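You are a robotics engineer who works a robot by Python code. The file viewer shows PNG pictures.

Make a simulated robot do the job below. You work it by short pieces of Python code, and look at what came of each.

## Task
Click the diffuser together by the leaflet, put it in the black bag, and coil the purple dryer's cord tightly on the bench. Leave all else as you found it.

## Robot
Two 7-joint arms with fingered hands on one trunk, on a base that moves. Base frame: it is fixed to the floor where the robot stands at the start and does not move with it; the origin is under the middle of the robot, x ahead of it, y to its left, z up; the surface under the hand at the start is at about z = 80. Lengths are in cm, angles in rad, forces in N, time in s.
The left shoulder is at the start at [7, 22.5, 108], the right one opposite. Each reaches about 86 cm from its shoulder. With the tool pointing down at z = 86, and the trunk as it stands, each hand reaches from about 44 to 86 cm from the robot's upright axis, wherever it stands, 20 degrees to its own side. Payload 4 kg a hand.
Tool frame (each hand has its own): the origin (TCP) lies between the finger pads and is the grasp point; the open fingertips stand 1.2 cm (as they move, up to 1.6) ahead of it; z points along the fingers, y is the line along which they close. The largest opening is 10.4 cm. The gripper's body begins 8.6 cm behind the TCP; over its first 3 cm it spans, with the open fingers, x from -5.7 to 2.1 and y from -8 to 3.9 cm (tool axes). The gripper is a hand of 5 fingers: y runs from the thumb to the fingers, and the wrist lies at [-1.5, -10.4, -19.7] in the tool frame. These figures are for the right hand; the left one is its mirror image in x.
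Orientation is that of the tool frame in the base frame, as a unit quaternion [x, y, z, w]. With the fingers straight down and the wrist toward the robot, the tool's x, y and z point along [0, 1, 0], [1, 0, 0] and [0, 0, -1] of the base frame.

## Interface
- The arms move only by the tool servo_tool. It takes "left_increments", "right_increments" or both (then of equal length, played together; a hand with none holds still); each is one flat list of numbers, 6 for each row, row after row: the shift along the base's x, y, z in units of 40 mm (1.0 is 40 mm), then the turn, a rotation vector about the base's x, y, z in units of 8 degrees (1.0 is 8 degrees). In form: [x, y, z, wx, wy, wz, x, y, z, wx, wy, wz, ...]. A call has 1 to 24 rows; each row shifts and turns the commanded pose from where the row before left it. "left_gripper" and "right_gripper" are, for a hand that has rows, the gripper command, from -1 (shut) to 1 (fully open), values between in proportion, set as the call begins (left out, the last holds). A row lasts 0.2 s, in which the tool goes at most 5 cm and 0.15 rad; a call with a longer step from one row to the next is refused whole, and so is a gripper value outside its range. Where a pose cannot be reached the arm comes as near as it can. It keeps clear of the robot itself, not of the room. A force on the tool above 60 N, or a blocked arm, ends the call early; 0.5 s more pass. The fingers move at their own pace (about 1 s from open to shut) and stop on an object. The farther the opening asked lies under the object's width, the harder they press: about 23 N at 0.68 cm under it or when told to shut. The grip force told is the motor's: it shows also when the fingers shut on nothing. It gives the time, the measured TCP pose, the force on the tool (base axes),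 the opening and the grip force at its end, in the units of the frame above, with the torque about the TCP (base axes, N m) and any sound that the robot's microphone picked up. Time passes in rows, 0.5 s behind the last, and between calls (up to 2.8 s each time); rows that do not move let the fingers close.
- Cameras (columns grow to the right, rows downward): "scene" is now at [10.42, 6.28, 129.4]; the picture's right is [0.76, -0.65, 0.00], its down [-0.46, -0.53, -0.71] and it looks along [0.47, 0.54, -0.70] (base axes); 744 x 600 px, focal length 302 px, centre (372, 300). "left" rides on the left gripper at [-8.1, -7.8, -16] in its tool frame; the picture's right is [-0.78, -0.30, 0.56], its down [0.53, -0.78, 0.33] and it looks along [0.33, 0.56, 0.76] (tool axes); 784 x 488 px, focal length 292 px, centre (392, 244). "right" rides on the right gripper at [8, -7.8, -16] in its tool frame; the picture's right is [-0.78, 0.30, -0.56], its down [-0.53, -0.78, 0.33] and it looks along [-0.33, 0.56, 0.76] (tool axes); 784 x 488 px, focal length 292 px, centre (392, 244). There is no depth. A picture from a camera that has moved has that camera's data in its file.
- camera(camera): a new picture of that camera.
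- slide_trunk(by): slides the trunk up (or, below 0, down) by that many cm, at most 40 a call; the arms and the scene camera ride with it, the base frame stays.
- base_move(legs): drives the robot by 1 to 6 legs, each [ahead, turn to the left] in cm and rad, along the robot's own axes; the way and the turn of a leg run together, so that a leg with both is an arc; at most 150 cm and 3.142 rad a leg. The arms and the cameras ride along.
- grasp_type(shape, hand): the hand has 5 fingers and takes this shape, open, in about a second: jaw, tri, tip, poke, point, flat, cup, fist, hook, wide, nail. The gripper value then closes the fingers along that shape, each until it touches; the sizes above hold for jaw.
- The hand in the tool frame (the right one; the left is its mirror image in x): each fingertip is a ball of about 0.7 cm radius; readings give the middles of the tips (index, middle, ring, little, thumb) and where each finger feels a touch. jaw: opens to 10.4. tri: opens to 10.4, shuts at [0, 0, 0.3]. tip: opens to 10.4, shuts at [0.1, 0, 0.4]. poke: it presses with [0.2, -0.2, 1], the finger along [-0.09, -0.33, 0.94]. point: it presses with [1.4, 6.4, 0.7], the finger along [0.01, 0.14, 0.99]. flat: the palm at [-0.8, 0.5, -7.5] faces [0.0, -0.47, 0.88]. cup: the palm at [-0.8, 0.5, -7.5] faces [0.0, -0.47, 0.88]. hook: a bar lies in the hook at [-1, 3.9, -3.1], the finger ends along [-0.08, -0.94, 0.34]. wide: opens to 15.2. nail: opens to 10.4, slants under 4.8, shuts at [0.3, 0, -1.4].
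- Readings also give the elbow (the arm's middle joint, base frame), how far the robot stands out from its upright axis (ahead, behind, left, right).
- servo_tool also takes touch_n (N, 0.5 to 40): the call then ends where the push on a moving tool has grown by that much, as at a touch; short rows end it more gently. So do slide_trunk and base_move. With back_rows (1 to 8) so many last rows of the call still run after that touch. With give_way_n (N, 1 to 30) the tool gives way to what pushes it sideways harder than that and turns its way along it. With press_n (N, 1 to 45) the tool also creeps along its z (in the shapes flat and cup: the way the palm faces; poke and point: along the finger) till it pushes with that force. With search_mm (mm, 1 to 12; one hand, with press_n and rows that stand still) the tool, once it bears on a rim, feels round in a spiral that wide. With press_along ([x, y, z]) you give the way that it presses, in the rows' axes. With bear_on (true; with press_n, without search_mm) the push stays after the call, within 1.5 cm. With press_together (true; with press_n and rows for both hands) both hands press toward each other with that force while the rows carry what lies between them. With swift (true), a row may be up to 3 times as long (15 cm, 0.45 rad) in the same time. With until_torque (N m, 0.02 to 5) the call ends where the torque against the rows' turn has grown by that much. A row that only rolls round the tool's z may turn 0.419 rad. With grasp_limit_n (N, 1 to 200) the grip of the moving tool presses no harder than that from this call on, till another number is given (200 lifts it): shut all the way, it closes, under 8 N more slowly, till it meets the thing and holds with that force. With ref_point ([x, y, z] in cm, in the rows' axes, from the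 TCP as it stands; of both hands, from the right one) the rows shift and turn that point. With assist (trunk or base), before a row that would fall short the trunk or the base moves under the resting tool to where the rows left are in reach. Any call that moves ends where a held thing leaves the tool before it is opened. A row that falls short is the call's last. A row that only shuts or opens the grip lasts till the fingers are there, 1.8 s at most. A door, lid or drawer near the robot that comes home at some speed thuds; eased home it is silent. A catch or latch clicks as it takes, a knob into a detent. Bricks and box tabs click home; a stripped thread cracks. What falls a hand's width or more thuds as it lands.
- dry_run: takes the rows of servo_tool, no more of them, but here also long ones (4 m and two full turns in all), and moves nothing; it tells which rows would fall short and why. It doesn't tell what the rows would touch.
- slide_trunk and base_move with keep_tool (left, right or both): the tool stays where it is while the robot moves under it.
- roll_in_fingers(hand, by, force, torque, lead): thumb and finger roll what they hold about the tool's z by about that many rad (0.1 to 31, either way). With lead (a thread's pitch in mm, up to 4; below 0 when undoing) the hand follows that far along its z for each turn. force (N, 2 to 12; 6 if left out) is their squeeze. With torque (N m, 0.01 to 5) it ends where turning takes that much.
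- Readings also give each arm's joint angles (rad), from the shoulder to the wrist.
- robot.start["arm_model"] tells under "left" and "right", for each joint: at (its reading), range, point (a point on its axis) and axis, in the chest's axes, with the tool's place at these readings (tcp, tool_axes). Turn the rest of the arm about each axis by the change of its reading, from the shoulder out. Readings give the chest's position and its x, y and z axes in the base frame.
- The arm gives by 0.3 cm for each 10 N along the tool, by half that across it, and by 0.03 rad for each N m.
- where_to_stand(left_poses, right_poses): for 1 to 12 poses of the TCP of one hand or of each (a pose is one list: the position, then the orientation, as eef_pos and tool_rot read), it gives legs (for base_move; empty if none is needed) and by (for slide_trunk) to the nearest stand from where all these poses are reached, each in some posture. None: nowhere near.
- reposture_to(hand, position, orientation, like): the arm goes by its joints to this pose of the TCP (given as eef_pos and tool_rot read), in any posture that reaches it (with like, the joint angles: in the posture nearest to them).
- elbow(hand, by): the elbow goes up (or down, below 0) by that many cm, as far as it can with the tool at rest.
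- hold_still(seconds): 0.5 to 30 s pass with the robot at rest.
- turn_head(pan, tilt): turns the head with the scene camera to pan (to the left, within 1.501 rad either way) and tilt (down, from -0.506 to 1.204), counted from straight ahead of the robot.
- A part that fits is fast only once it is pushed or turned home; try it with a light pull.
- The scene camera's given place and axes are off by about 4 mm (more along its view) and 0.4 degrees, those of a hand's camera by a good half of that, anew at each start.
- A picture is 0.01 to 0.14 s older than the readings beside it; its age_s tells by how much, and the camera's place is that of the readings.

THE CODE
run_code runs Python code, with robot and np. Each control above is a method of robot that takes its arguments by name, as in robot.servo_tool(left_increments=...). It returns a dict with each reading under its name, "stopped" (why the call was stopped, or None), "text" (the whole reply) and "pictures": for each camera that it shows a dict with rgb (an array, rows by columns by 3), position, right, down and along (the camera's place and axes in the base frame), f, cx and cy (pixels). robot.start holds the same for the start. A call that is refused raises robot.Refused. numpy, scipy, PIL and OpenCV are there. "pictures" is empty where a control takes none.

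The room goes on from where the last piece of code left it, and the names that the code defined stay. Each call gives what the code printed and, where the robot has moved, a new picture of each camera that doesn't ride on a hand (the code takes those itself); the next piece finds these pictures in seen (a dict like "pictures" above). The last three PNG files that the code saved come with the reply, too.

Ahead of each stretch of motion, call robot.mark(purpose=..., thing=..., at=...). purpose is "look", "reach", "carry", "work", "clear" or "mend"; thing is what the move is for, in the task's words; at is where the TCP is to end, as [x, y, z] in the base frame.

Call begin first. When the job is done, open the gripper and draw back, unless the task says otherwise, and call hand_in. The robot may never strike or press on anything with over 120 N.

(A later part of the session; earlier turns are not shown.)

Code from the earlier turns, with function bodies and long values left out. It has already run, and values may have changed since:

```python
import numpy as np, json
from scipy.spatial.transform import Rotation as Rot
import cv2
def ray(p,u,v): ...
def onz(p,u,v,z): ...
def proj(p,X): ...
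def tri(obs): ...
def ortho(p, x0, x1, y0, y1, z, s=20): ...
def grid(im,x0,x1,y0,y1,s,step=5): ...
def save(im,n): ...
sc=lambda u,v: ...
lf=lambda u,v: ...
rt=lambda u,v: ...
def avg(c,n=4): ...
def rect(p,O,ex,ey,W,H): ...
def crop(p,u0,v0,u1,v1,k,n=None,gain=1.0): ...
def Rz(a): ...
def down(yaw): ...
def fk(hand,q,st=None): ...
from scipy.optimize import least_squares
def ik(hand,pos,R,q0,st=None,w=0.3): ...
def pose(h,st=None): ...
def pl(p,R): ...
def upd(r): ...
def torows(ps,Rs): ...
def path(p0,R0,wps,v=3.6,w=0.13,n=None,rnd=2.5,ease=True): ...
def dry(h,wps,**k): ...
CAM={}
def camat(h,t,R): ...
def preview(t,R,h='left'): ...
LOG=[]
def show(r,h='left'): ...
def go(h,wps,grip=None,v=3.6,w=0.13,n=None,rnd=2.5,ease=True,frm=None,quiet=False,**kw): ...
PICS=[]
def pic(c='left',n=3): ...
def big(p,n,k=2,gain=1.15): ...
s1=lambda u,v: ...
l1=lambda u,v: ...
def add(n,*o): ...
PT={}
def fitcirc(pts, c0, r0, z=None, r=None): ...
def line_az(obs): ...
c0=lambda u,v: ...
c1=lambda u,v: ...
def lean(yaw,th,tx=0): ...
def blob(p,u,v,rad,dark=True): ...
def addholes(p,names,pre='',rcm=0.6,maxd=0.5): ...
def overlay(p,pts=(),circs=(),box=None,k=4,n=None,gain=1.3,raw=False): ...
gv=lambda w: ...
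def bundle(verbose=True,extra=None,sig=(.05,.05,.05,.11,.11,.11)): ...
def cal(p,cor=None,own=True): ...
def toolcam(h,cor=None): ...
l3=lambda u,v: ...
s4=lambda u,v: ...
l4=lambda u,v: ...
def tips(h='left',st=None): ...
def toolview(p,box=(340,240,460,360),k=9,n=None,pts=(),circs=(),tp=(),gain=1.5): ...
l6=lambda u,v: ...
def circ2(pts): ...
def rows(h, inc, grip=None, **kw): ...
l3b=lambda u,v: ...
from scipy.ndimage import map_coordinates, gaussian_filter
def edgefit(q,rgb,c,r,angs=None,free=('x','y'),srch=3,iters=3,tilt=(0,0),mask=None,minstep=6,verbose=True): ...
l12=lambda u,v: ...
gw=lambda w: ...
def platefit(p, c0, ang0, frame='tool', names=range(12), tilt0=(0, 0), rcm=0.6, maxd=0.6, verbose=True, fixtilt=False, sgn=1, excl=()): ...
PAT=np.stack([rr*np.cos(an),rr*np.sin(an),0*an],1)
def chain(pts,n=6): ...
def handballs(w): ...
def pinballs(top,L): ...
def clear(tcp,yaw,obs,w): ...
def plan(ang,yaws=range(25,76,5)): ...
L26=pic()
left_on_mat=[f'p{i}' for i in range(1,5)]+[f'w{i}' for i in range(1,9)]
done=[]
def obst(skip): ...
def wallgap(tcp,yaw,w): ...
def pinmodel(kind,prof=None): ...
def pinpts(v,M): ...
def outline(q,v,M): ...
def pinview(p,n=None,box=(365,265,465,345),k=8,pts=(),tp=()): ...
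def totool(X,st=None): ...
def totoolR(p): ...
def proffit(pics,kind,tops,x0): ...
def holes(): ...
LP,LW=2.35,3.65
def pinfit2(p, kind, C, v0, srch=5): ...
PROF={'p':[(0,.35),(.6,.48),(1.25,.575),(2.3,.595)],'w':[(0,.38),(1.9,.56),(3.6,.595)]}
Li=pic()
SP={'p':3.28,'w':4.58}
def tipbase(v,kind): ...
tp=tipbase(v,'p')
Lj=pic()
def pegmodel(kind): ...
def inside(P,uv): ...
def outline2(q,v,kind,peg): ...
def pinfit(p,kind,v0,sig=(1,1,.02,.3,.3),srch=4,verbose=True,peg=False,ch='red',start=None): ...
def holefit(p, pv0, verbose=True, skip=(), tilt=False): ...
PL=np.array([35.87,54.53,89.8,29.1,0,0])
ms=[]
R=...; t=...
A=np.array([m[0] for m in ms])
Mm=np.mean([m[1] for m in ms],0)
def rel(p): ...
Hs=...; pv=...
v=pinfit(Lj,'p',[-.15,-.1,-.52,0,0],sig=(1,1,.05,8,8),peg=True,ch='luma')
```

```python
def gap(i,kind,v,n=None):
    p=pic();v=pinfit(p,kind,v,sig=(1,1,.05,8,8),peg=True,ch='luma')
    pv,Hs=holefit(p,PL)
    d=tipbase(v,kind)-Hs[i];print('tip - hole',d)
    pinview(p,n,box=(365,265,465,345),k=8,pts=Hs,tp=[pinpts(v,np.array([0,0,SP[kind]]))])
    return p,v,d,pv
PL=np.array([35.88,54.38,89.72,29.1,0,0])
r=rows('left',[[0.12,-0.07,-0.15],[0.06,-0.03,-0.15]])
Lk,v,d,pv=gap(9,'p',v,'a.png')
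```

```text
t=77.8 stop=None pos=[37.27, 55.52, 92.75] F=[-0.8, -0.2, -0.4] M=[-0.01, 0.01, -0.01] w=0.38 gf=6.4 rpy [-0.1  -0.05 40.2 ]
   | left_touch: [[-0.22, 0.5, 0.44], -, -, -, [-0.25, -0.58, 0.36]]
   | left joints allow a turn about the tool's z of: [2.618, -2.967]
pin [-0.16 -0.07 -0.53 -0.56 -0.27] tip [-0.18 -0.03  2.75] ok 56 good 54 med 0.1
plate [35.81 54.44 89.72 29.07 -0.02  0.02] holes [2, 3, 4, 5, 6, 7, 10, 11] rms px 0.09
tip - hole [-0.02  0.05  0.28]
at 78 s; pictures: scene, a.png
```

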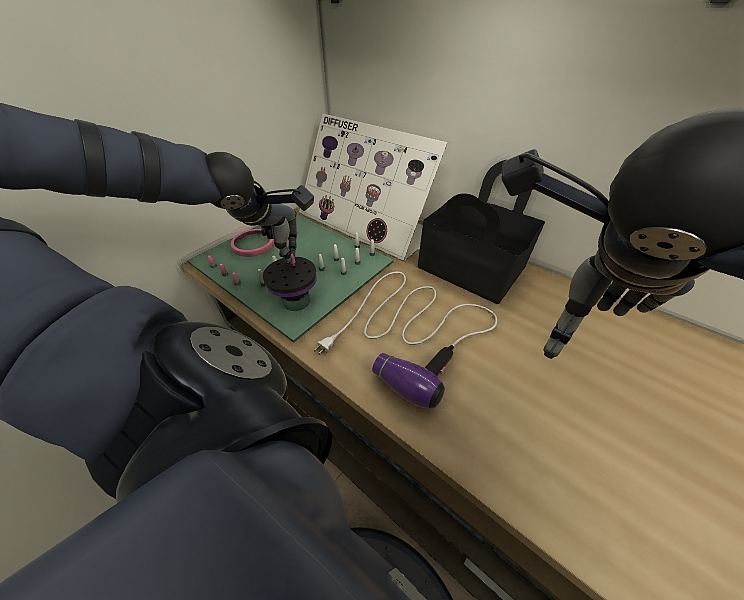

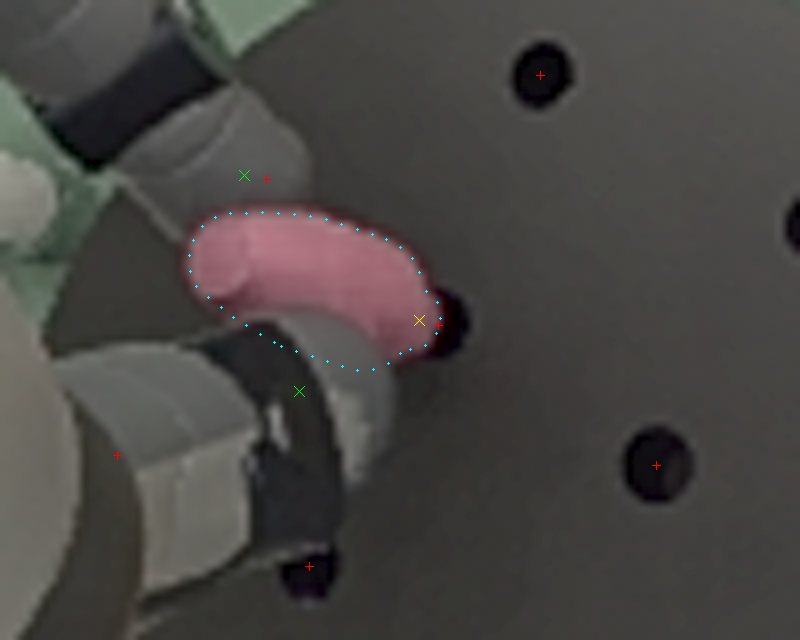

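```python
r=rows('left',[[0,0,0]]*8,press_n=9,search_mm=2)
Ll,v,d,pv=gap(9,'p',v,'a.png')
```

```text
t=82.8 stop=stopped in row 8 (left hand): it sank and bears again, or is held from two sides; the commanded pose is now the measured one pos=[37.42, 55.62, 91.43] F=[0.0, -0.2, 1.8] M=[0.0, -0.01, 0.0] w=0.48 gf=5.9 rpy [-0.26 -0.25 39.95]
   | left_mean force: [-0.15, 0.02, 4.89]
   | left_touch: [[-0.22, 0.55, 0.42], -, -, -, [-0.2, -0.58, 0.33]]
   | right_mean force: [0.0, 0.01, 0.05]
   | left joints allow a turn about the tool's z of: [0.175, -2.967]
   | the left tool went since the first touch: [0.06, 0.1, -0.57]
   | heard: snap
   | stopped in row 8 (left hand): it sank and bears again, or is held from two sides; the commanded pose is now the measured one
pin [-0.14 -0.01 -0.53 -1.56  1.26] tip [-0.07  0.08  2.74] ok 54 good 45 med 0.21
plate [35.89 54.48 89.81 29.4  -0.2   0.16] holes [2, 3, 4, 5, 6, 7, 10, 11] rms px 0.13
tip - hole [ 0.09  0.25 -1.12]
at 83 s; pictures: scene, a.png
```

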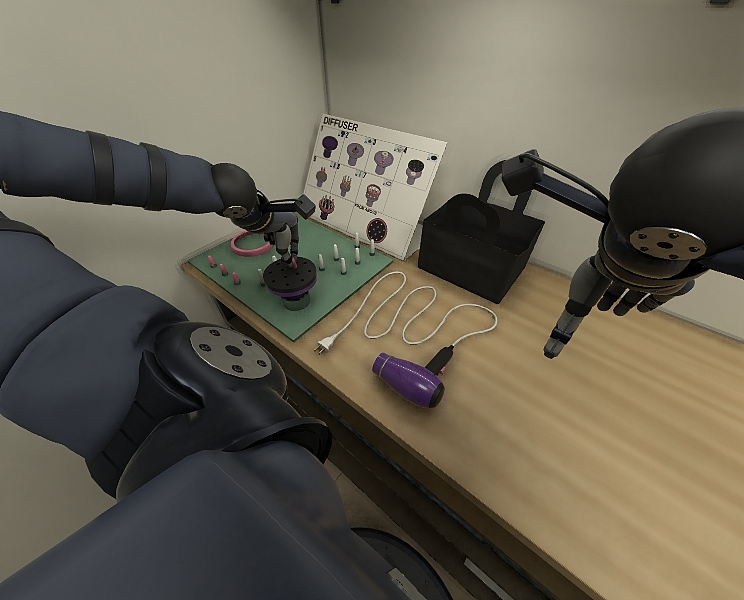

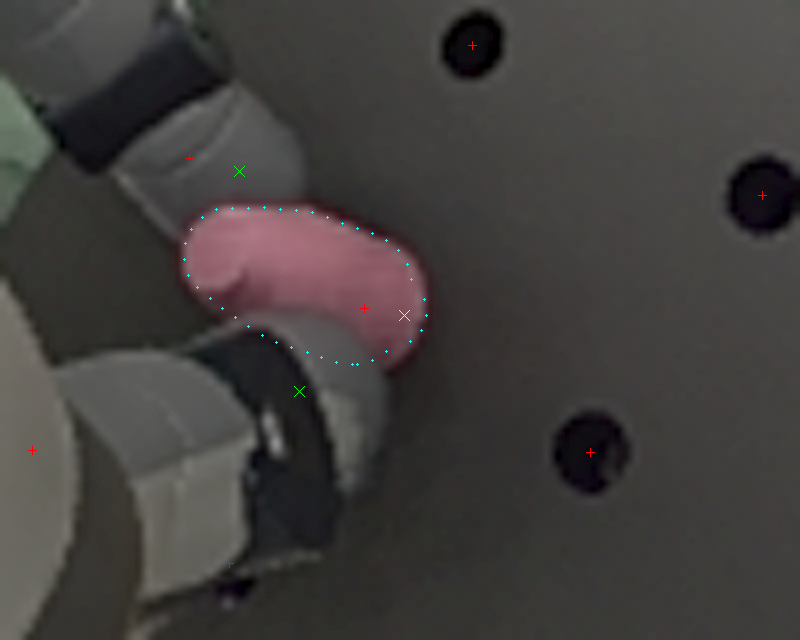

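```python
def platetool(p,pv):
    t,R=pose('left',p['st']);Hs=pv[:3]+Rot.from_rotvec(np.radians([pv[4],pv[5],0])).apply(Rz(pv[3]).apply(PAT));return R.inv().apply(Hs-t)
def holefitT(p,pv0):
    global PL
    q=rel(p);pv,Hs=holefit(p,pv0,tilt=True);return pv,Hs
pv0,_=holefitT(Ll,pv)
r=rows('left',[[0,0,0.25],[0,0,0.25],[0,0,0],[0,0,0],[0,0,0]],touch_n=6)
Lm=pic();pv1,_=holefitT(Lm,pv0)
print('hole in tool before/after',platetool(Ll,pv0)[9],platetool(Lm,pv1)[9])
save(np.hstack([pinview(p,box=(365,265,465,345),k=8) for p in (Ll,Lm)]),'a.png')
```

```text
plate [35.89 54.48 89.82 29.45 -0.56  0.36] holes [2, 3, 4, 5, 6, 7, 10, 11] rms px 0.11
t=84.1 stop=None pos=[37.41, 55.58, 91.79] F=[-0.2, 0.0, -1.2] M=[0.02, 0.03, 0.01] w=0.47 gf=3.2 rpy [-0.17 -0.46 39.95]
   | left_mean force: [-0.27, -0.26, -1.4]
   | left_touch: [[-0.17, 0.53, 0.53], -, -, -, [-0.27, -0.57, 0.43]]
   | right_mean force: [-0.21, -0.37, -0.3]
   | left joints allow a turn about the tool's z of: [0.175, -2.967]
plate [35.88 54.46 90.02 28.8  -0.64 -0.18] holes [2, 3, 4, 5, 6, 7, 10, 11] rms px 0.11
hole in tool before/after [-0.22 -0.14  1.63] [-0.22 -0.14  1.77]
at 84 s; pictures: scene, a.png
```

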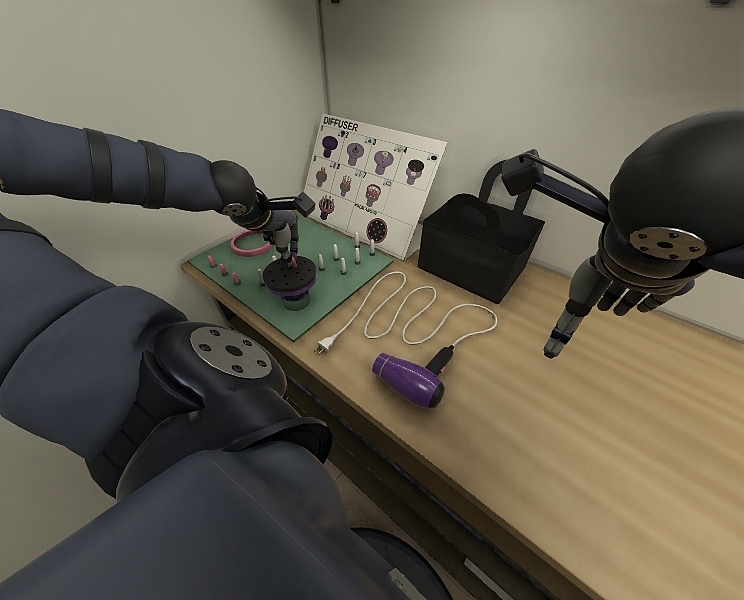

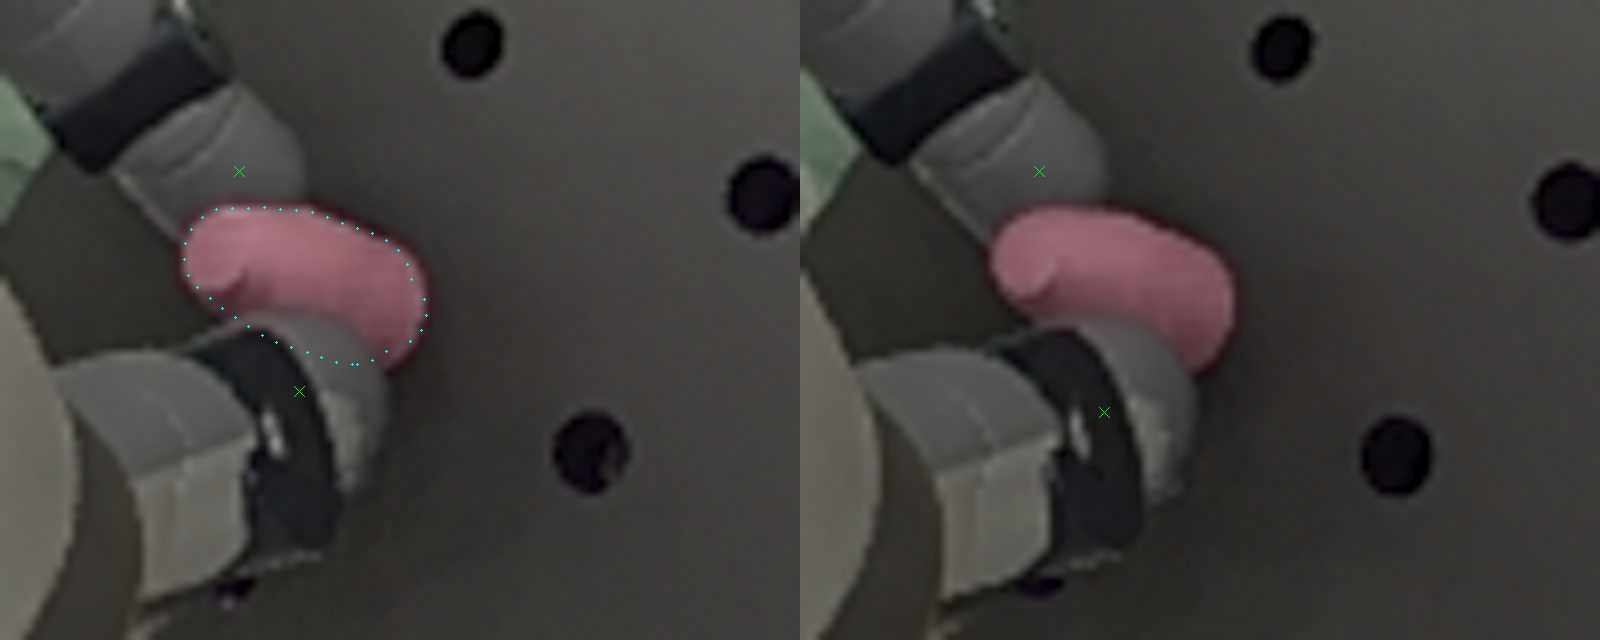

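```python
def handballs(w):
    h=w/2
    idx=chain([(-.05,h+.66,.42,.68),(0,h+1.7,-1.3,.92),(-.2,h+2.4,-3.6,1.05),(-.6,2.6,-8,1.3)])
    th=chain([(0,-h-.8,.3,.82),(0,-h-2.05,-1.5,1.15),(-.2,-h-3.3,-4.2,1.5),(-.3,-4.5,-8,2.2)])
    mid=chain([(1,-.3,-4.4,.8),(1.1,1.2,-3,.95),(1.1,3,-4.2,1.05)])
    rg=chain([(2.5,-.8,-5,.8),(2.7,.8,-3.4,.95),(2.8,2.6,-4.5,1.05),(4.5,2,-5.5,1)])
    body=np.array([(x,y,-10.6,2) for x in(-.1,1.8,3.7) for y in(-6,-3,0,1.9)])
    return np.vstack([idx,th,mid,rg,body])
from functools import lru_cache
def plan2(grp,pre,yaws=range(25,76,5)):
    Hs=holes();top=lambda i:Hs[i]+[0,0,LP if i>=8 else LW]
    ob={i:pinballs(top(i),LP if i>=8 else LW) for i in range(12)}
    C={(i,j,y):clear(top(i)-down(y).apply([-.15,-.08,-.55]),y,[ob[j]],1.8) for i in range(12) for j in range(12) if i!=j for y in yaws}
    def best(i,dn): return max((min([C[i,j,y] for j in dn]+[.8])-0.003*abs(y-42),y) for y in yaws)
    @lru_cache(None)
    def rec(dn):
        if len(dn)==len(grp): return (9,0,())
        o=[]
        for i in grp:
            if i in dn: continue
            c,y=best(i,list(dn)+list(pre));m,s,seq=rec(tuple(sorted(dn+(i,))))
            o.append((round(min(c,m),1),s+c,((i,y,round(c,2)),)+seq))
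        return max(o)
    return rec(())
print(plan2((8,10,11),(9,)));print(plan2(tuple(range(8)),(8,9,10,11)))
left_on_mat.remove('p4');done.append(9)
NAME={'p':'pink pin (step 5)','w':'white pin (step 6)'}
PINCH=np.array([-.09,-.04,-.58]);OPEN=1.8
def qshow(r):
    s=f"t={r['time_s']} pos={r['left_eef_pos']} F={r.get('left_mean force',r['left_wrist_force'])} w={r['left_gripper_width']} gf={r['left_finger_force']}"
    ex=[l for l in r['text'].split('\n') if l.startswith(('heard','stopped','the left tool went','left_touch')) or 'short' in l]
    print(s,ex)
def qrows(inc,grip=None,**kw):
    flat=[]
    for a in inc:
        a=list(a)+[0]*(6-len(a)); flat+=[float(x)/4 for x in a[:3]]+[float(x)/8 for x in a[3:]]
    a={'left_increments':flat}
    if grip is not None: a['left_gripper']=float(grip)
    r=upd(robot.servo_tool(**a,**kw)); LOG.append(r['text']); qshow(r); return r
def rowsof(frm,wps,**k):
    ps,Rs=path(frm[0],frm[1],wps,**k)
    return [list(ps[i]-ps[i-1])+list(np.degrees((Rs[i]*Rs[i-1].inv()).as_rotvec())) for i in range(1,len(ps))]
VIEW=[]
def safez(): return 95.6 if any(i<8 for i in done) else 94.3
def release(kind):
    t,R=pose('left')
    robot.mark(purpose='clear',thing=NAME[kind],at=list(t+[0,0,2.2]))
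    return qrows([[0,0,-0.15],[0,0,0],[0,0,0.7],[0,0,1.6]],grip=gv(OPEN))
def topin(k,yaw):
    kind=k[0];P=PT[k];t,R0_=pose('left');R=down(yaw)
    T=P-R.apply(PINCH*[1,1,0])+[0,0,0.45]
    robot.mark(purpose='reach',thing=NAME[kind],at=list(T-[0,0,1]))
    z=max(t[2],safez());d=T-t;d[2]=0;u=d/np.linalg.norm(d)
    a=np.r_[t[:2]+u[:2]*1.0,z+1.2];b=np.r_[T[:2]-u[:2]*0.8,min(z+0.5,T[2]+12.5-max(0,np.linalg.norm(T[:2]-PL[:2])-14)*.4)]
    r=qrows(rowsof((t,R0_),[(a,None),(b,None),(T+[0,0,2.6],R),(T,R)],v=3.0,rnd=3.5))
    p=pic();v=pinfit(p,kind,np.r_[totool(P),totoolR(p)],sig=(1,1,.02,.15,.15),srch=5);VIEW.append(pinview(p))
    return p,v
def straddle(kind,v):
    t,R=pose('left');d=R.apply(v[:3]-PINCH)
    qrows([d*[.6,.6,.45],d*[.4,.4,.4],d*[0,0,.15]])
    p=pic();v=pinfit(p,kind,np.r_[totool(t+R.apply(v[:3])),totoolR(p)],sig=(1,1,.02,.15,.15));VIEW.append(pinview(p,tp=[PINCH]))
    return p,v
def flush(n='a.png'):
    V=VIEW+[np.zeros_like(VIEW[0])]*((-len(VIEW))%3)
    im=np.vstack([np.hstack(V[i:i+3]) for i in range(0,len(V),3)])
    save(cv2.resize(im,None,fx=.62,fy=.62,interpolation=cv2.INTER_AREA),n);VIEW.clear()
release('p')
p,v=topin('p3',40)
if p['good']>45 and np.hypot(*(v[:2]-PINCH[:2]))<.45: p,v=straddle('p',v)
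flush()
```

```text
(0.5, 1.8113342314727021, ((10, 25, 0.54), (11, 60, 0.75), (8, 30, 0.52)))
(0.6, 5.47337104969921, ((4, 30, 0.76), (5, 25, 0.59), (3, 75, 0.64), (2, 40, 0.55), (1, 25, 0.73), (0, 35, 0.78), (7, 70, 0.72), (6, 30, 0.71)))
t=85.4 pos=[37.55, 55.42, 94.05] F=[-0.3, 0.2, 0.2] w=1.65 gf=0.0 []
t=88.1 pos=[28.15, 69.71, 84.79] F=[0.4, 0.9, 0.4] w=1.65 gf=0.0 []
pin [-0.4  -0.14  0.4  -0.29 -0.08] tip [-0.41 -0.13  3.68] ok 70 good 58 med 0.2
t=89.0 pos=[28.26, 69.39, 83.81] F=[-0.6, -0.2, -0.2] w=1.65 gf=0.0 []
pin [-0.07 -0.02 -0.58 -0.27 -0.07] tip [-0.07 -0.    2.7 ] ok 68 good 49 med 0.3
at 89 s; pictures: scene, a.png
```

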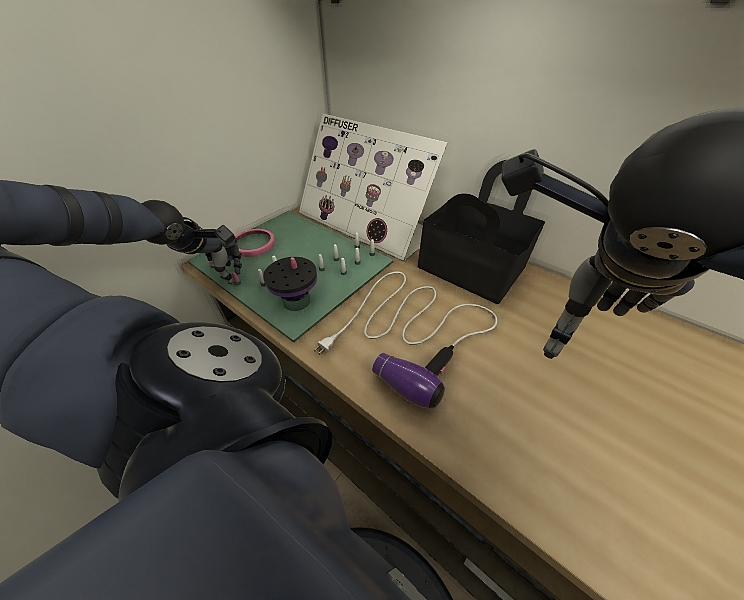

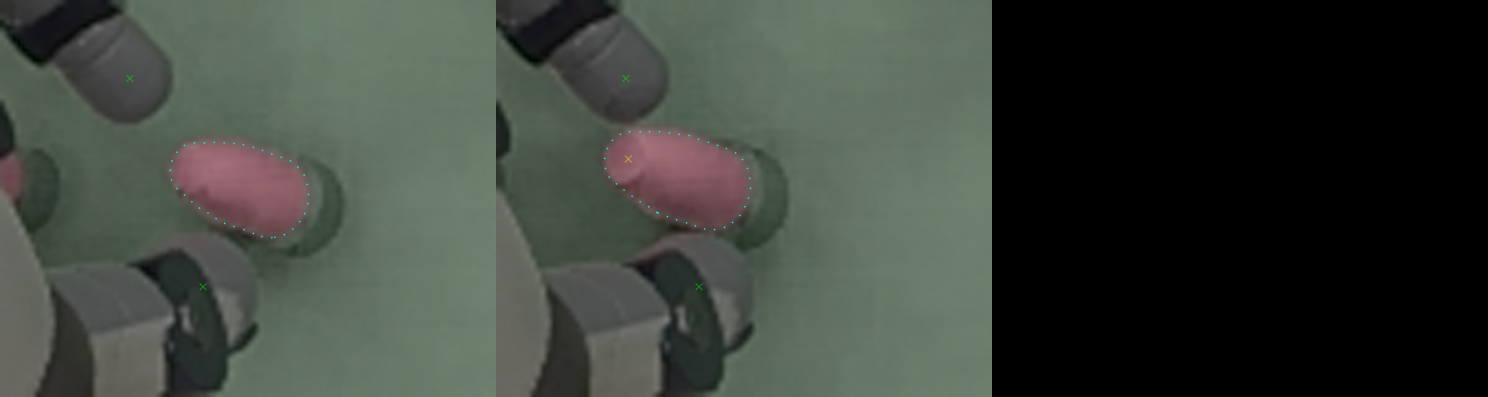

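```python
def grab(kind,v):
    r=qrows([[0,0,0]]*3,grip=-1,grasp_limit_n=6)
    p=pic();v=pinfit(p,kind,v,sig=(1,1,.02,3,3));VIEW.append(pinview(p,tp=[PINCH]));print('   tips',r['left_fingertips'][0],r['left_fingertips'][4])
    ok=r['left_gripper_width']>0.25 and abs(v[0]+.1)<.17 and abs(r['left_fingertips'][0][0]+.1)<.2 and np.hypot(v[3],v[4])<6
    return ok,v
def gap(i,kind,v,peg=True):
    global PL
    p=pic();v=pinfit(p,kind,np.r_[v[:2],v[2],0,0],sig=(1,1,.04,8,8),peg=peg,ch='luma',start=v)
    pv,Hs=holefit(p,PL,skip=done)
    d=tipbase(v,kind)-Hs[i];print('   tip - hole',d)
    PL=PL+(pv-PL)*[.4,.4,.15,.8,0,0]
    VIEW.append(pinview(p,pts=Hs,tp=[pinpts(v,np.array([0,0,SP[kind]]))]))
    return p,v,d
def carry(k,i,yaw,v):
    kind=k[0];t,R0_=pose('left');R=down(yaw);tipT=pinpts(np.r_[v[:3],0,0],np.array([0,0,SP[kind]]))
    T=holes()[i]+[0,0,1.0]-R.apply(tipT)
    robot.mark(purpose='carry',thing=NAME[kind],at=list(T))
    zc=89.75+(LW if any(j<8 for j in done) else LP)+tipT[2]+1.1
    d=T-t;d[2]=0;D=np.linalg.norm(d);u=d/D
    a=np.r_[t[:2]+u[:2]*max(0.3,np.linalg.norm(t[:2]-PL[:2])-12)*.7,zc-0.5]
    b=np.r_[T[:2],zc+0.9]
    r=qrows(rowsof((t,R0_),[(t+[0,0,2.4],R0_),(a,None),(b,R),(T,R)],v=2.8,rnd=2.2))
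    if r['stopped']: return None,v,None
    left_on_mat.remove(k)
    return gap(i,kind,v)
def lineup(i,kind,v,d):
    robot.mark(purpose='work',thing=NAME[kind],at=list(pose('left')[0]-d-[0,0,1.05]))
    m=-d+[0,0,0.35];qrows([m*[.6,.6,.45],m*[.4,.4,.4],m*[0,0,.15]])
    p,v,d=gap(i,kind,v)
    if np.hypot(*d[:2])>0.13:
        qrows([[-d[0],-d[1],-0.05],[0,0,0]]);p,v,d=gap(i,kind,v)
    return p,v,d
def press(i,kind,v,d,n=9):
    r=qrows([[0,0,0]]*8,press_n=n,search_mm=2)
    snap='snap' in r['text']
    p,v,d=gap(i,kind,v,peg=False)
    return snap,v,d
def pull(i,kind,v):
    r=qrows([[0,0,0.25],[0,0,0.25],[0,0,0],[0,0,0],[0,0,0]],touch_n=6)
    p,v,d=gap(i,kind,v,peg=False)
    return r,v,d
ok,v=grab('p',v)
if ok:
    p,v,d=carry('p3',10,27,v)
    if p is not None and np.hypot(*d[:2])<.6: p,v,d=lineup(10,'p',v,d)
flush()
```

```text
t=90.5 pos=[28.27, 69.39, 83.83] F=[0.21, 0.04, 0.21] w=0.46 gf=3.2 ['left_touch: [[-0.16, 0.65, 0.43], -, -, -, [-0.16, -0.45, 0.51]]']
pin [-0.14  0.02 -0.58  0.95  1.49] tip [-0.05 -0.03  2.69] ok 52 good 46 med 0.21
   tips [-0.09, 1.13, 0.42] [-0.02, -1.08, 0.39]
t=93.6 pos=[36.67, 52.88, 93.37] F=[1.1, 0.0, 0.7] w=0.62 gf=3.0 ['left_touch: [[-0.24, 0.65, 0.51], -, -, -, [-0.21, -0.53, 0.47]]']
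pin [-0.17  0.1  -0.58  3.69  1.19] tip [-0.1  -0.12  2.69] ok 55 good 53 med 0.12
plate [35.9  54.42 89.78 28.9  -0.22  0.07] holes [2, 3, 4, 5, 6, 7, 11] rms px 0.21
   tip - hole [-0.16 -0.12  0.9 ]
t=94.7 pos=[36.75, 53.03, 92.82] F=[-0.2, 1.0, 0.7] w=0.62 gf=3.0 ['left_touch: [[-0.22, 0.61, 0.55], -, -, -, [-0.18, -0.53, 0.42]]']
pin [-0.16  0.1  -0.58  3.82  1.17] tip [-0.1  -0.12  2.69] ok 56 good 53 med 0.15
plate [35.9  54.43 89.79 28.85 -0.06  0.07] holes [2, 3, 4, 5, 6, 11] rms px 0.07
   tip - hole [-0.08  0.02  0.34]
at 95 s; pictures: scene, a.png
```

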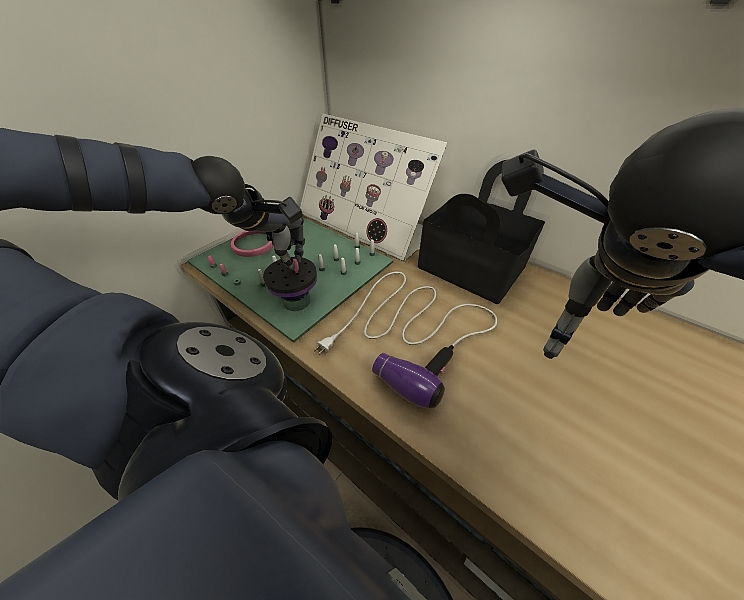

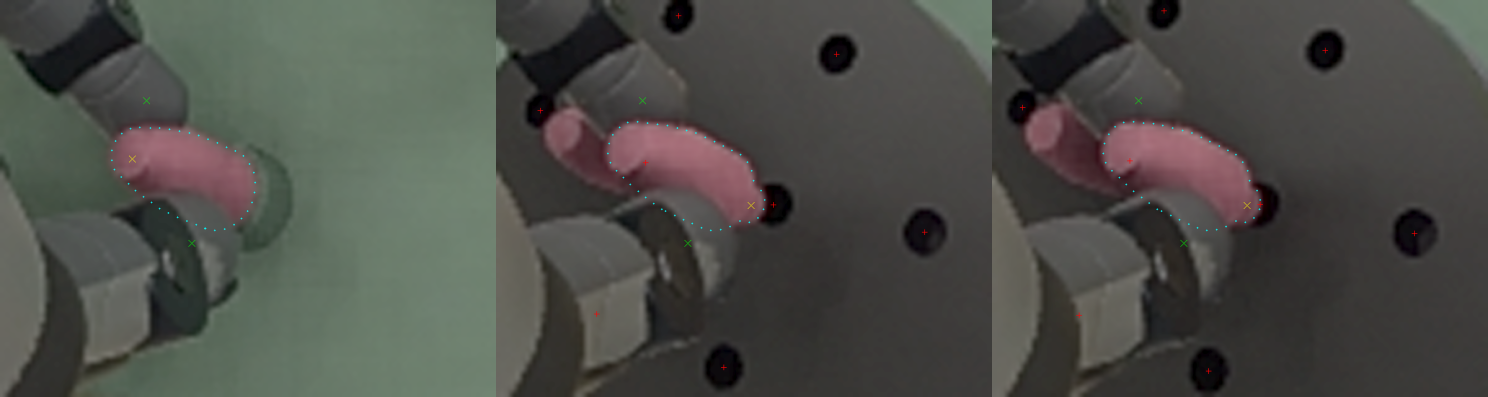

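```python
def press(i,kind,v,d,n=9):
    r=qrows([[0,0,0]]*8,grip=-1,press_n=n,search_mm=2,grasp_limit_n=7)
    snap='snap' in r['text']
    p,v,d=gap(i,kind,v,peg=False)
    return snap,v,d
snap,v,d=press(10,'p',v,d)
if snap: r,v,d=pull(10,'p',v)
flush()
```

```text
t=99.3 pos=[36.71, 53.14, 91.23] F=[-0.27, 0.04, 4.89] w=0.8 gf=7.1 ['left_touch: [[-0.19, 0.54, 0.4], -, -, -, [-0.16, -0.64, 0.39]]', 'the left tool went since the first touch: [0.0, 0.07, -0.6]', 'heard: snap', 'stopped in row 8 (left hand): it sank and bears again, or is held from two sides; the commanded pose is now the measured one']
pin [-0.17 -0.01 -0.59  0.23  0.51] tip [-0.14 -0.02  2.69] ok 54 good 49 med 0.12
plate [35.83 54.46 89.73 29.05  0.01  0.12] holes [3, 4, 5, 6] rms px 0.06
   tip - hole [ 0.08  0.13 -1.19]
t=100.4 pos=[36.86, 52.99, 91.64] F=[-0.02, 0.6, -1.44] w=0.71 gf=2.7 ['left_touch: [[-0.21, 0.61, 0.56], -, -, -, [-0.18, -0.51, 0.46]]']
pin [-0.22 -0.01 -0.59  0.7   0.2 ] tip [-0.21 -0.05  2.69] ok 56 good 52 med 0.2
plate [36.04 54.36 89.98 28.64 -0.11  0.13] holes [3, 4, 5, 6] rms px 0.13
   tip - hole [ 0.03  0.   -1.03]
at 101 s; pictures: scene, a.png
```

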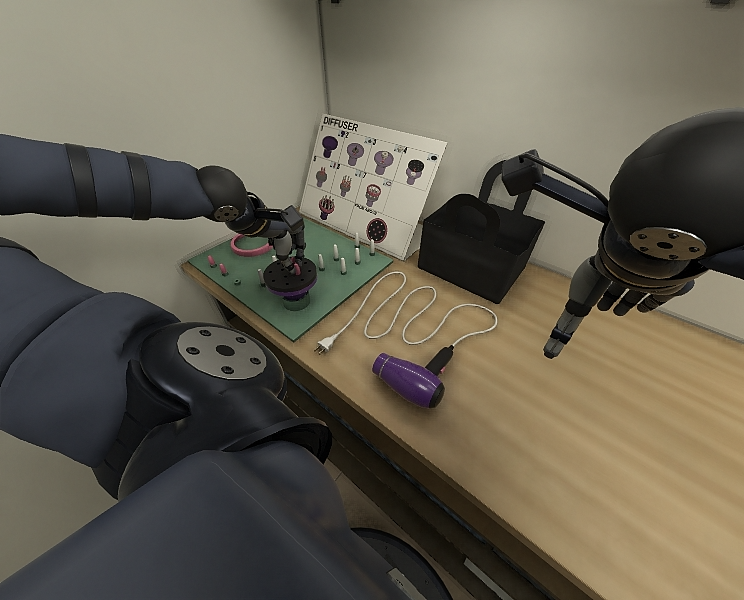

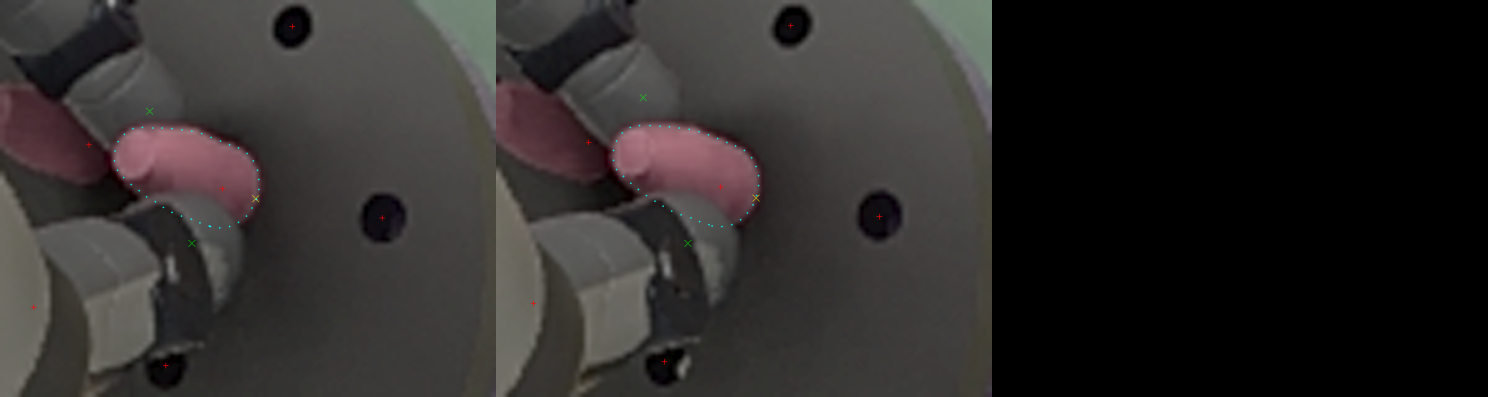

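```python
def pull(i,kind,v):
    global PL
    keep=PL.copy()
    r=qrows([[0,0,0.25],[0,0,0.25],[0,0,0],[0,0,0],[0,0,0]],touch_n=6)
    p,v,d=gap(i,kind,v,peg=False);PL=keep
    return r,v,d
PL=np.array([35.88,54.43,89.76,28.9,0,0])
done.append(10)
CUR={}
def cycle(k,i,ypick,yput,prev):
    kind=k[0]
    if prev: release(prev)
    p,v=topin(k,ypick);CUR.update(v=v,stage='hover')
    if not(p['good']>42 and np.hypot(*(v[:2]-PINCH[:2]))<.55): return 'check hover'
    p,v=straddle(kind,v);CUR.update(v=v,stage='straddle')
    e=v[:2]-PINCH[:2]
    if abs(e[0])>.09 or abs(e[1])>.16:
        if p['good']<40: return 'check straddle'
        t,R=pose('left');m=R.apply([e[0],e[1],0]);qrows([m,[0,0,0]])
        p=pic();v=pinfit(p,kind,np.r_[PINCH[:2],v[2:]],sig=(1,1,.02,.15,.15));VIEW.append(pinview(p,tp=[PINCH]));CUR.update(v=v)
        e=v[:2]-PINCH[:2]
        if abs(e[0])>.11 or abs(e[1])>.2: return 'check straddle 2'
    return cycle2(k,i,yput,v)
def cycle2(k,i,yput,v):
    kind=k[0]
    ok,v=grab(kind,v);CUR.update(v=v,stage='grab')
    if not ok: return 'check grab'
    return cycle3(k,i,yput,v)
def cycle3(k,i,yput,v):
    kind=k[0]
    p,v,d=carry(k,i,yput,v);CUR.update(v=v,d=d,stage='carry')
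    if p is None or np.hypot(*d[:2])>.7 or p['good']<40 or np.hypot(v[3],v[4])>7: return 'check carry'
    return cycle4(i,kind,v,d)
def cycle4(i,kind,v,d):
    p,v,d=lineup(i,kind,v,d);CUR.update(v=v,d=d,stage='lineup')
    if np.hypot(*d[:2])>.16 or p['good']<40: return 'check lineup'
    return cycle5(i,kind,v,d)
def cycle5(i,kind,v,d):
    snap,v,d=press(i,kind,v,d);CUR.update(v=v,d=d,stage='press')
    if not snap: return 'no snap'
    r,v,d=pull(i,kind,v);CUR.update(v=v,d=d,stage='pull')
    if d[2]>-0.8: return 'check pull'
    done.append(i);return 'ok'
try: print(cycle('p2',11,45,60,'p'))
finally: flush()
```

```text
t=101.8 pos=[36.99, 53.04, 93.86] F=[0.4, -0.4, -0.6] w=1.64 gf=0.0 []
t=105.2 pos=[27.2, 74.95, 84.81] F=[0.0, 0.3, -0.5] w=1.68 gf=0.1 []
pin [-0.28 -0.03  0.41 -0.15 -0.04] tip [-0.28 -0.02  3.69] ok 68 good 57 med 0.3
t=106.0 pos=[27.35, 74.81, 83.78] F=[-0.7, 0.0, -1.7] w=1.68 gf=0.1 []
pin [-0.04 -0.1  -0.62 -0.16 -0.06] tip [-0.05 -0.09  2.66] ok 66 good 59 med 0.26
t=107.5 pos=[27.37, 74.79, 83.78] F=[-0.02, 0.11, 0.39] w=0.5 gf=5.7 ['left_touch: [[-0.12, 0.53, 0.47], -, -, -, [0.06, -0.54, 0.33]]']
pin [-0.07 -0.13 -0.62 -0.28  1.02] tip [-0.01 -0.11  2.66] ok 54 good 49 med 0.09
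   tips [-0.08, 1.07, 0.41] [0.13, -1.19, 0.29]
t=110.8 pos=[34.31, 53.51, 93.42] F=[-0.1, -0.3, -0.7] w=0.5 gf=6.2 ['left_touch: [[-0.06, 0.48, 0.5], -, -, -, [-0.03, -0.53, 0.39]]']
pin [-0.09 -0.1  -0.62  1.13  1.4 ] tip [-0.01 -0.17  2.66] ok 53 good 52 med 0.1
plate [35.86 54.21 89.72 28.63 -0.06  0.02] holes [1, 2, 3, 4, 5] rms px 0.2
   tip - hole [-0.05  0.    1.04]
t=111.8 pos=[34.32, 53.6, 92.8] F=[-0.3, 0.5, -1.5] w=0.5 gf=5.6 ['left_touch: [[-0.15, 0.49, 0.54], -, -, -, [-0.07, -0.53, 0.41]]']
pin [-0.09 -0.1  -0.62  1.18  1.41] tip [-0.01 -0.17  2.66] ok 53 good 52 med 0.11
plate [35.84 54.22 89.76 28.71 -0.15  0.13] holes [1, 2, 3, 4, 5, 7] rms px 0.24
   tip - hole [-0.02  0.08  0.37]
t=116.3 pos=[34.35, 53.58, 91.43] F=[-0.18, -0.12, 4.96] w=0.69 gf=6.3 ['left_touch: [[-0.05, 0.49, 0.45], -, -, -, [0.03, -0.6, 0.38]]', 'the left tool went since the first touch: [-0.05, -0.11, -0.56]', 'heard: snap', 'stopped in row 8 (left hand): it sank and bears again, or is held from two sides; the commanded pose is now the measured one']
pin [-0.08 -0.07 -0.63  2.31  0.16] tip [-0.07 -0.21  2.65] ok 54 good 52 med 0.19
plate [35.89 54.27 89.74 28.69 -0.14  0.08] holes [1, 2, 3, 4, 5] rms px 0.22
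   tip - hole [ 0.01 -0.04 -0.97]
t=117.5 pos=[34.35, 53.69, 91.62] F=[0.32, -0.05, -1.5] w=0.65 gf=6.5 ['left_touch: [[-0.11, 0.49, 0.55], -, -, -, [0.0, -0.55, 0.42]]']
pin [-0.13 -0.14 -0.63  0.68  1.08] tip [-0.07 -0.17  2.65] ok 53 good 50 med 0.11
plate [35.92 54.42 89.74 26.54 -0.61  0.32] holes [1, 2, 3, 4, 5] rms px 0.22
   tip - hole [ 0.02 -0.1  -0.79]
check pull
at 118 s; pictures: scene, a.png
```

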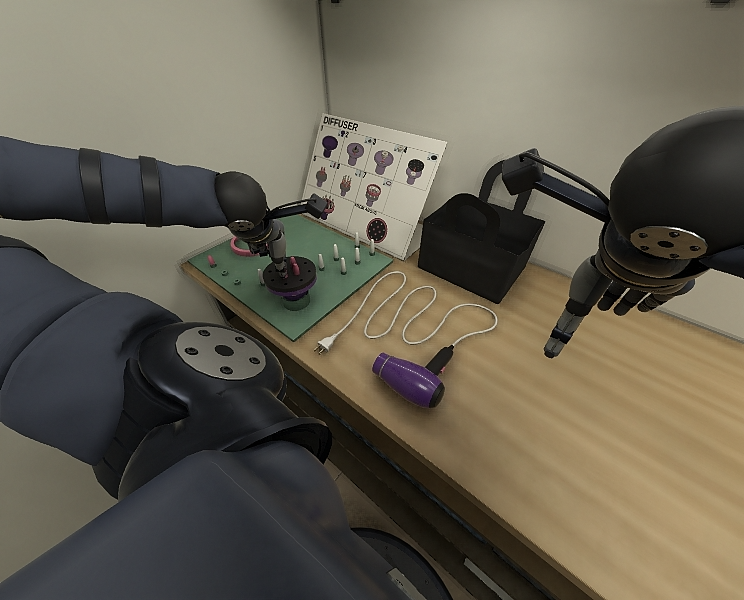

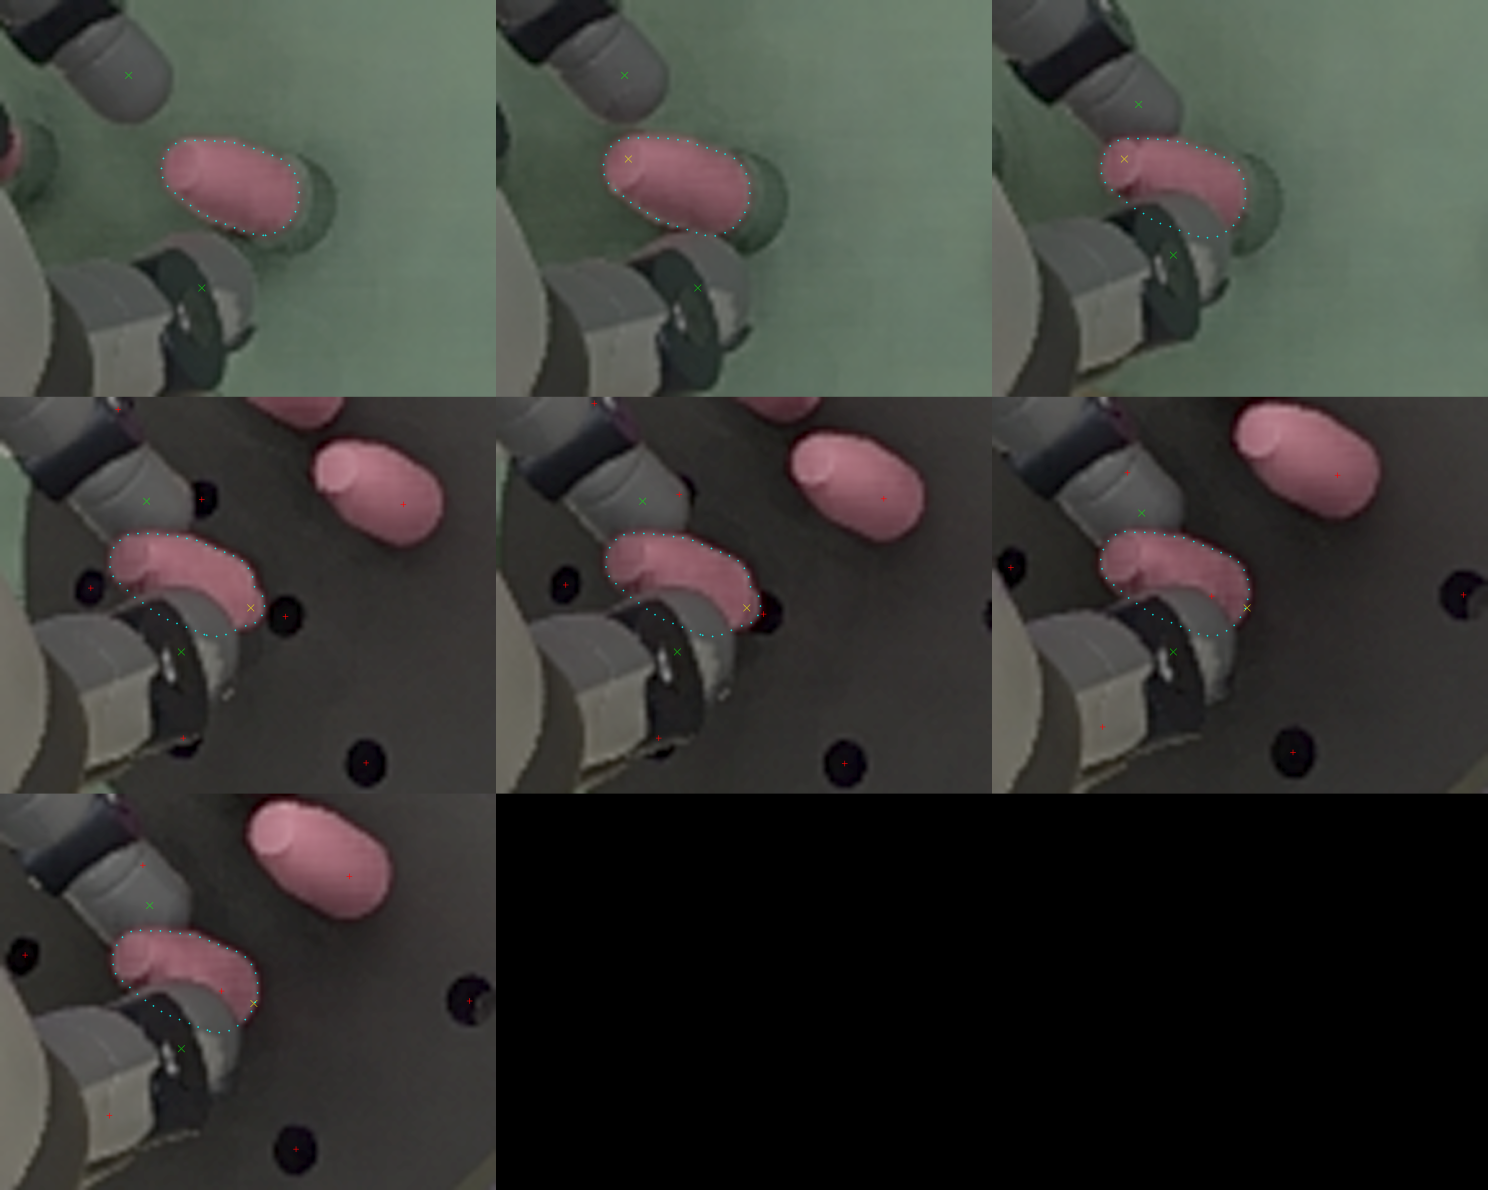

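```python
done.append(11)
def cycle5(i,kind,v,d):
    snap,v,d=press(i,kind,v,d);CUR.update(v=v,d=d,stage='press')
    if not snap: return 'no snap'
    r,v,d=pull(i,kind,v);CUR.update(v=v,d=d,stage='pull')
    if r['left_mean force'][2]>-0.6 and d[2]>-0.8: return 'check pull'
    done.append(i);return 'ok'
PL[3]=27.5
try: print(cycle('p1',8,35,30,'p'))
finally: flush()
```

```text
t=118.8 pos=[34.31, 53.66, 93.91] F=[-0.5, 0.6, -0.6] w=1.65 gf=0.0 []
t=122.1 pos=[26.5, 80.16, 84.84] F=[0.1, 0.0, 0.2] w=1.7 gf=0.1 []
pin [-0.16 -0.15  0.44 -0.16  0.25] tip [-0.15 -0.14  3.72] ok 61 good 52 med 0.2
t=123.2 pos=[26.42, 80.12, 83.82] F=[-0.1, -0.2, 0.4] w=1.7 gf=0.0 []
pin [-0.12 -0.01 -0.58 -0.14  0.28] tip [-0.1 -0.   2.7] ok 68 good 52 med 0.3
t=124.5 pos=[26.42, 80.12, 83.8] F=[0.18, 0.04, -0.06] w=0.65 gf=6.4 ['left_touch: [[0.03, 0.64, 0.58], -, -, -, [-0.07, -0.58, 0.38]]']
pin [-0.11 -0.06 -0.58 -0.23  1.41] tip [-0.03 -0.04  2.7 ] ok 51 good 49 med 0.11
   tips [-0.1, 1.01, 0.43] [0.03, -1.14, 0.26]
t=128.0 pos=[35.14, 55.79, 93.61] F=[-0.2, -0.3, 0.8] w=0.49 gf=6.1 ['left_touch: [[0.04, 0.61, 0.49], -, -, -, [-0.09, -0.48, 0.39]]']
pin [-0.13 -0.08 -0.58 -1.33  1.7 ] tip [-0.04 -0.01  2.7 ] ok 51 good 49 med 0.09
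plate [35.76 54.35 89.81 27.18  0.01  0.  ] holes [1, 2, 3, 4, 5, 6, 7] rms px 0.04
   tip - hole [ 0.21 -0.2   1.11]
t=129.0 pos=[34.9, 56.05, 92.78] F=[0.0, 0.3, 0.1] w=0.49 gf=6.3 ['left_touch: [[0.0, 0.61, 0.52], -, -, -, [-0.06, -0.53, 0.26]]']
pin [-0.14 -0.08 -0.58 -1.48  1.75] tip [-0.04  0.    2.7 ] ok 51 good 49 med 0.1
plate [35.81 54.35 89.73 27.26  0.02 -0.01] holes [1, 2, 3, 4, 5, 6] rms px 0.04
   tip - hole [-0.06  0.08  0.35]
t=133.3 pos=[35.0, 56.14, 91.56] F=[-0.36, 0.02, 4.86] w=0.42 gf=7.0 ['left_touch: [[-0.13, 0.56, 0.42], -, -, -, [-0.11, -0.46, 0.34]]', 'the left tool went since the first touch: [0.03, 0.06, -0.54]', 'heard: snap', 'stopped in row 8 (left hand): it sank and bears again, or is held from two sides; the commanded pose is now the measured one']
pin [-0.15 -0.01 -0.58  1.24  0.78] tip [-0.1  -0.08  2.69] ok 52 good 49 med 0.12
plate [35.79 54.4  89.88 27.12 -0.09  0.09] holes [2, 3, 4, 5, 6] rms px 0.06
   tip - hole [ 0.03  0.03 -1.01]
t=134.4 pos=[34.89, 56.02, 91.67] F=[-0.09, -0.08, -0.9] w=0.4 gf=6.6 ['left_touch: [[-0.12, 0.65, 0.57], -, -, -, [-0.1, -0.5, 0.4]]']
pin [-0.23 -0.07 -0.59  0.57  0.97] tip [-0.17 -0.11  2.69] ok 54 good 49 med 0.19
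plate [35.75 54.29 89.83 27.85  0.03  0.13] holes [2, 3, 4, 5, 6] rms px 0.07
   tip - hole [-0.   -0.05 -0.85]
ok
at 134 s; pictures: scene, a.png
```

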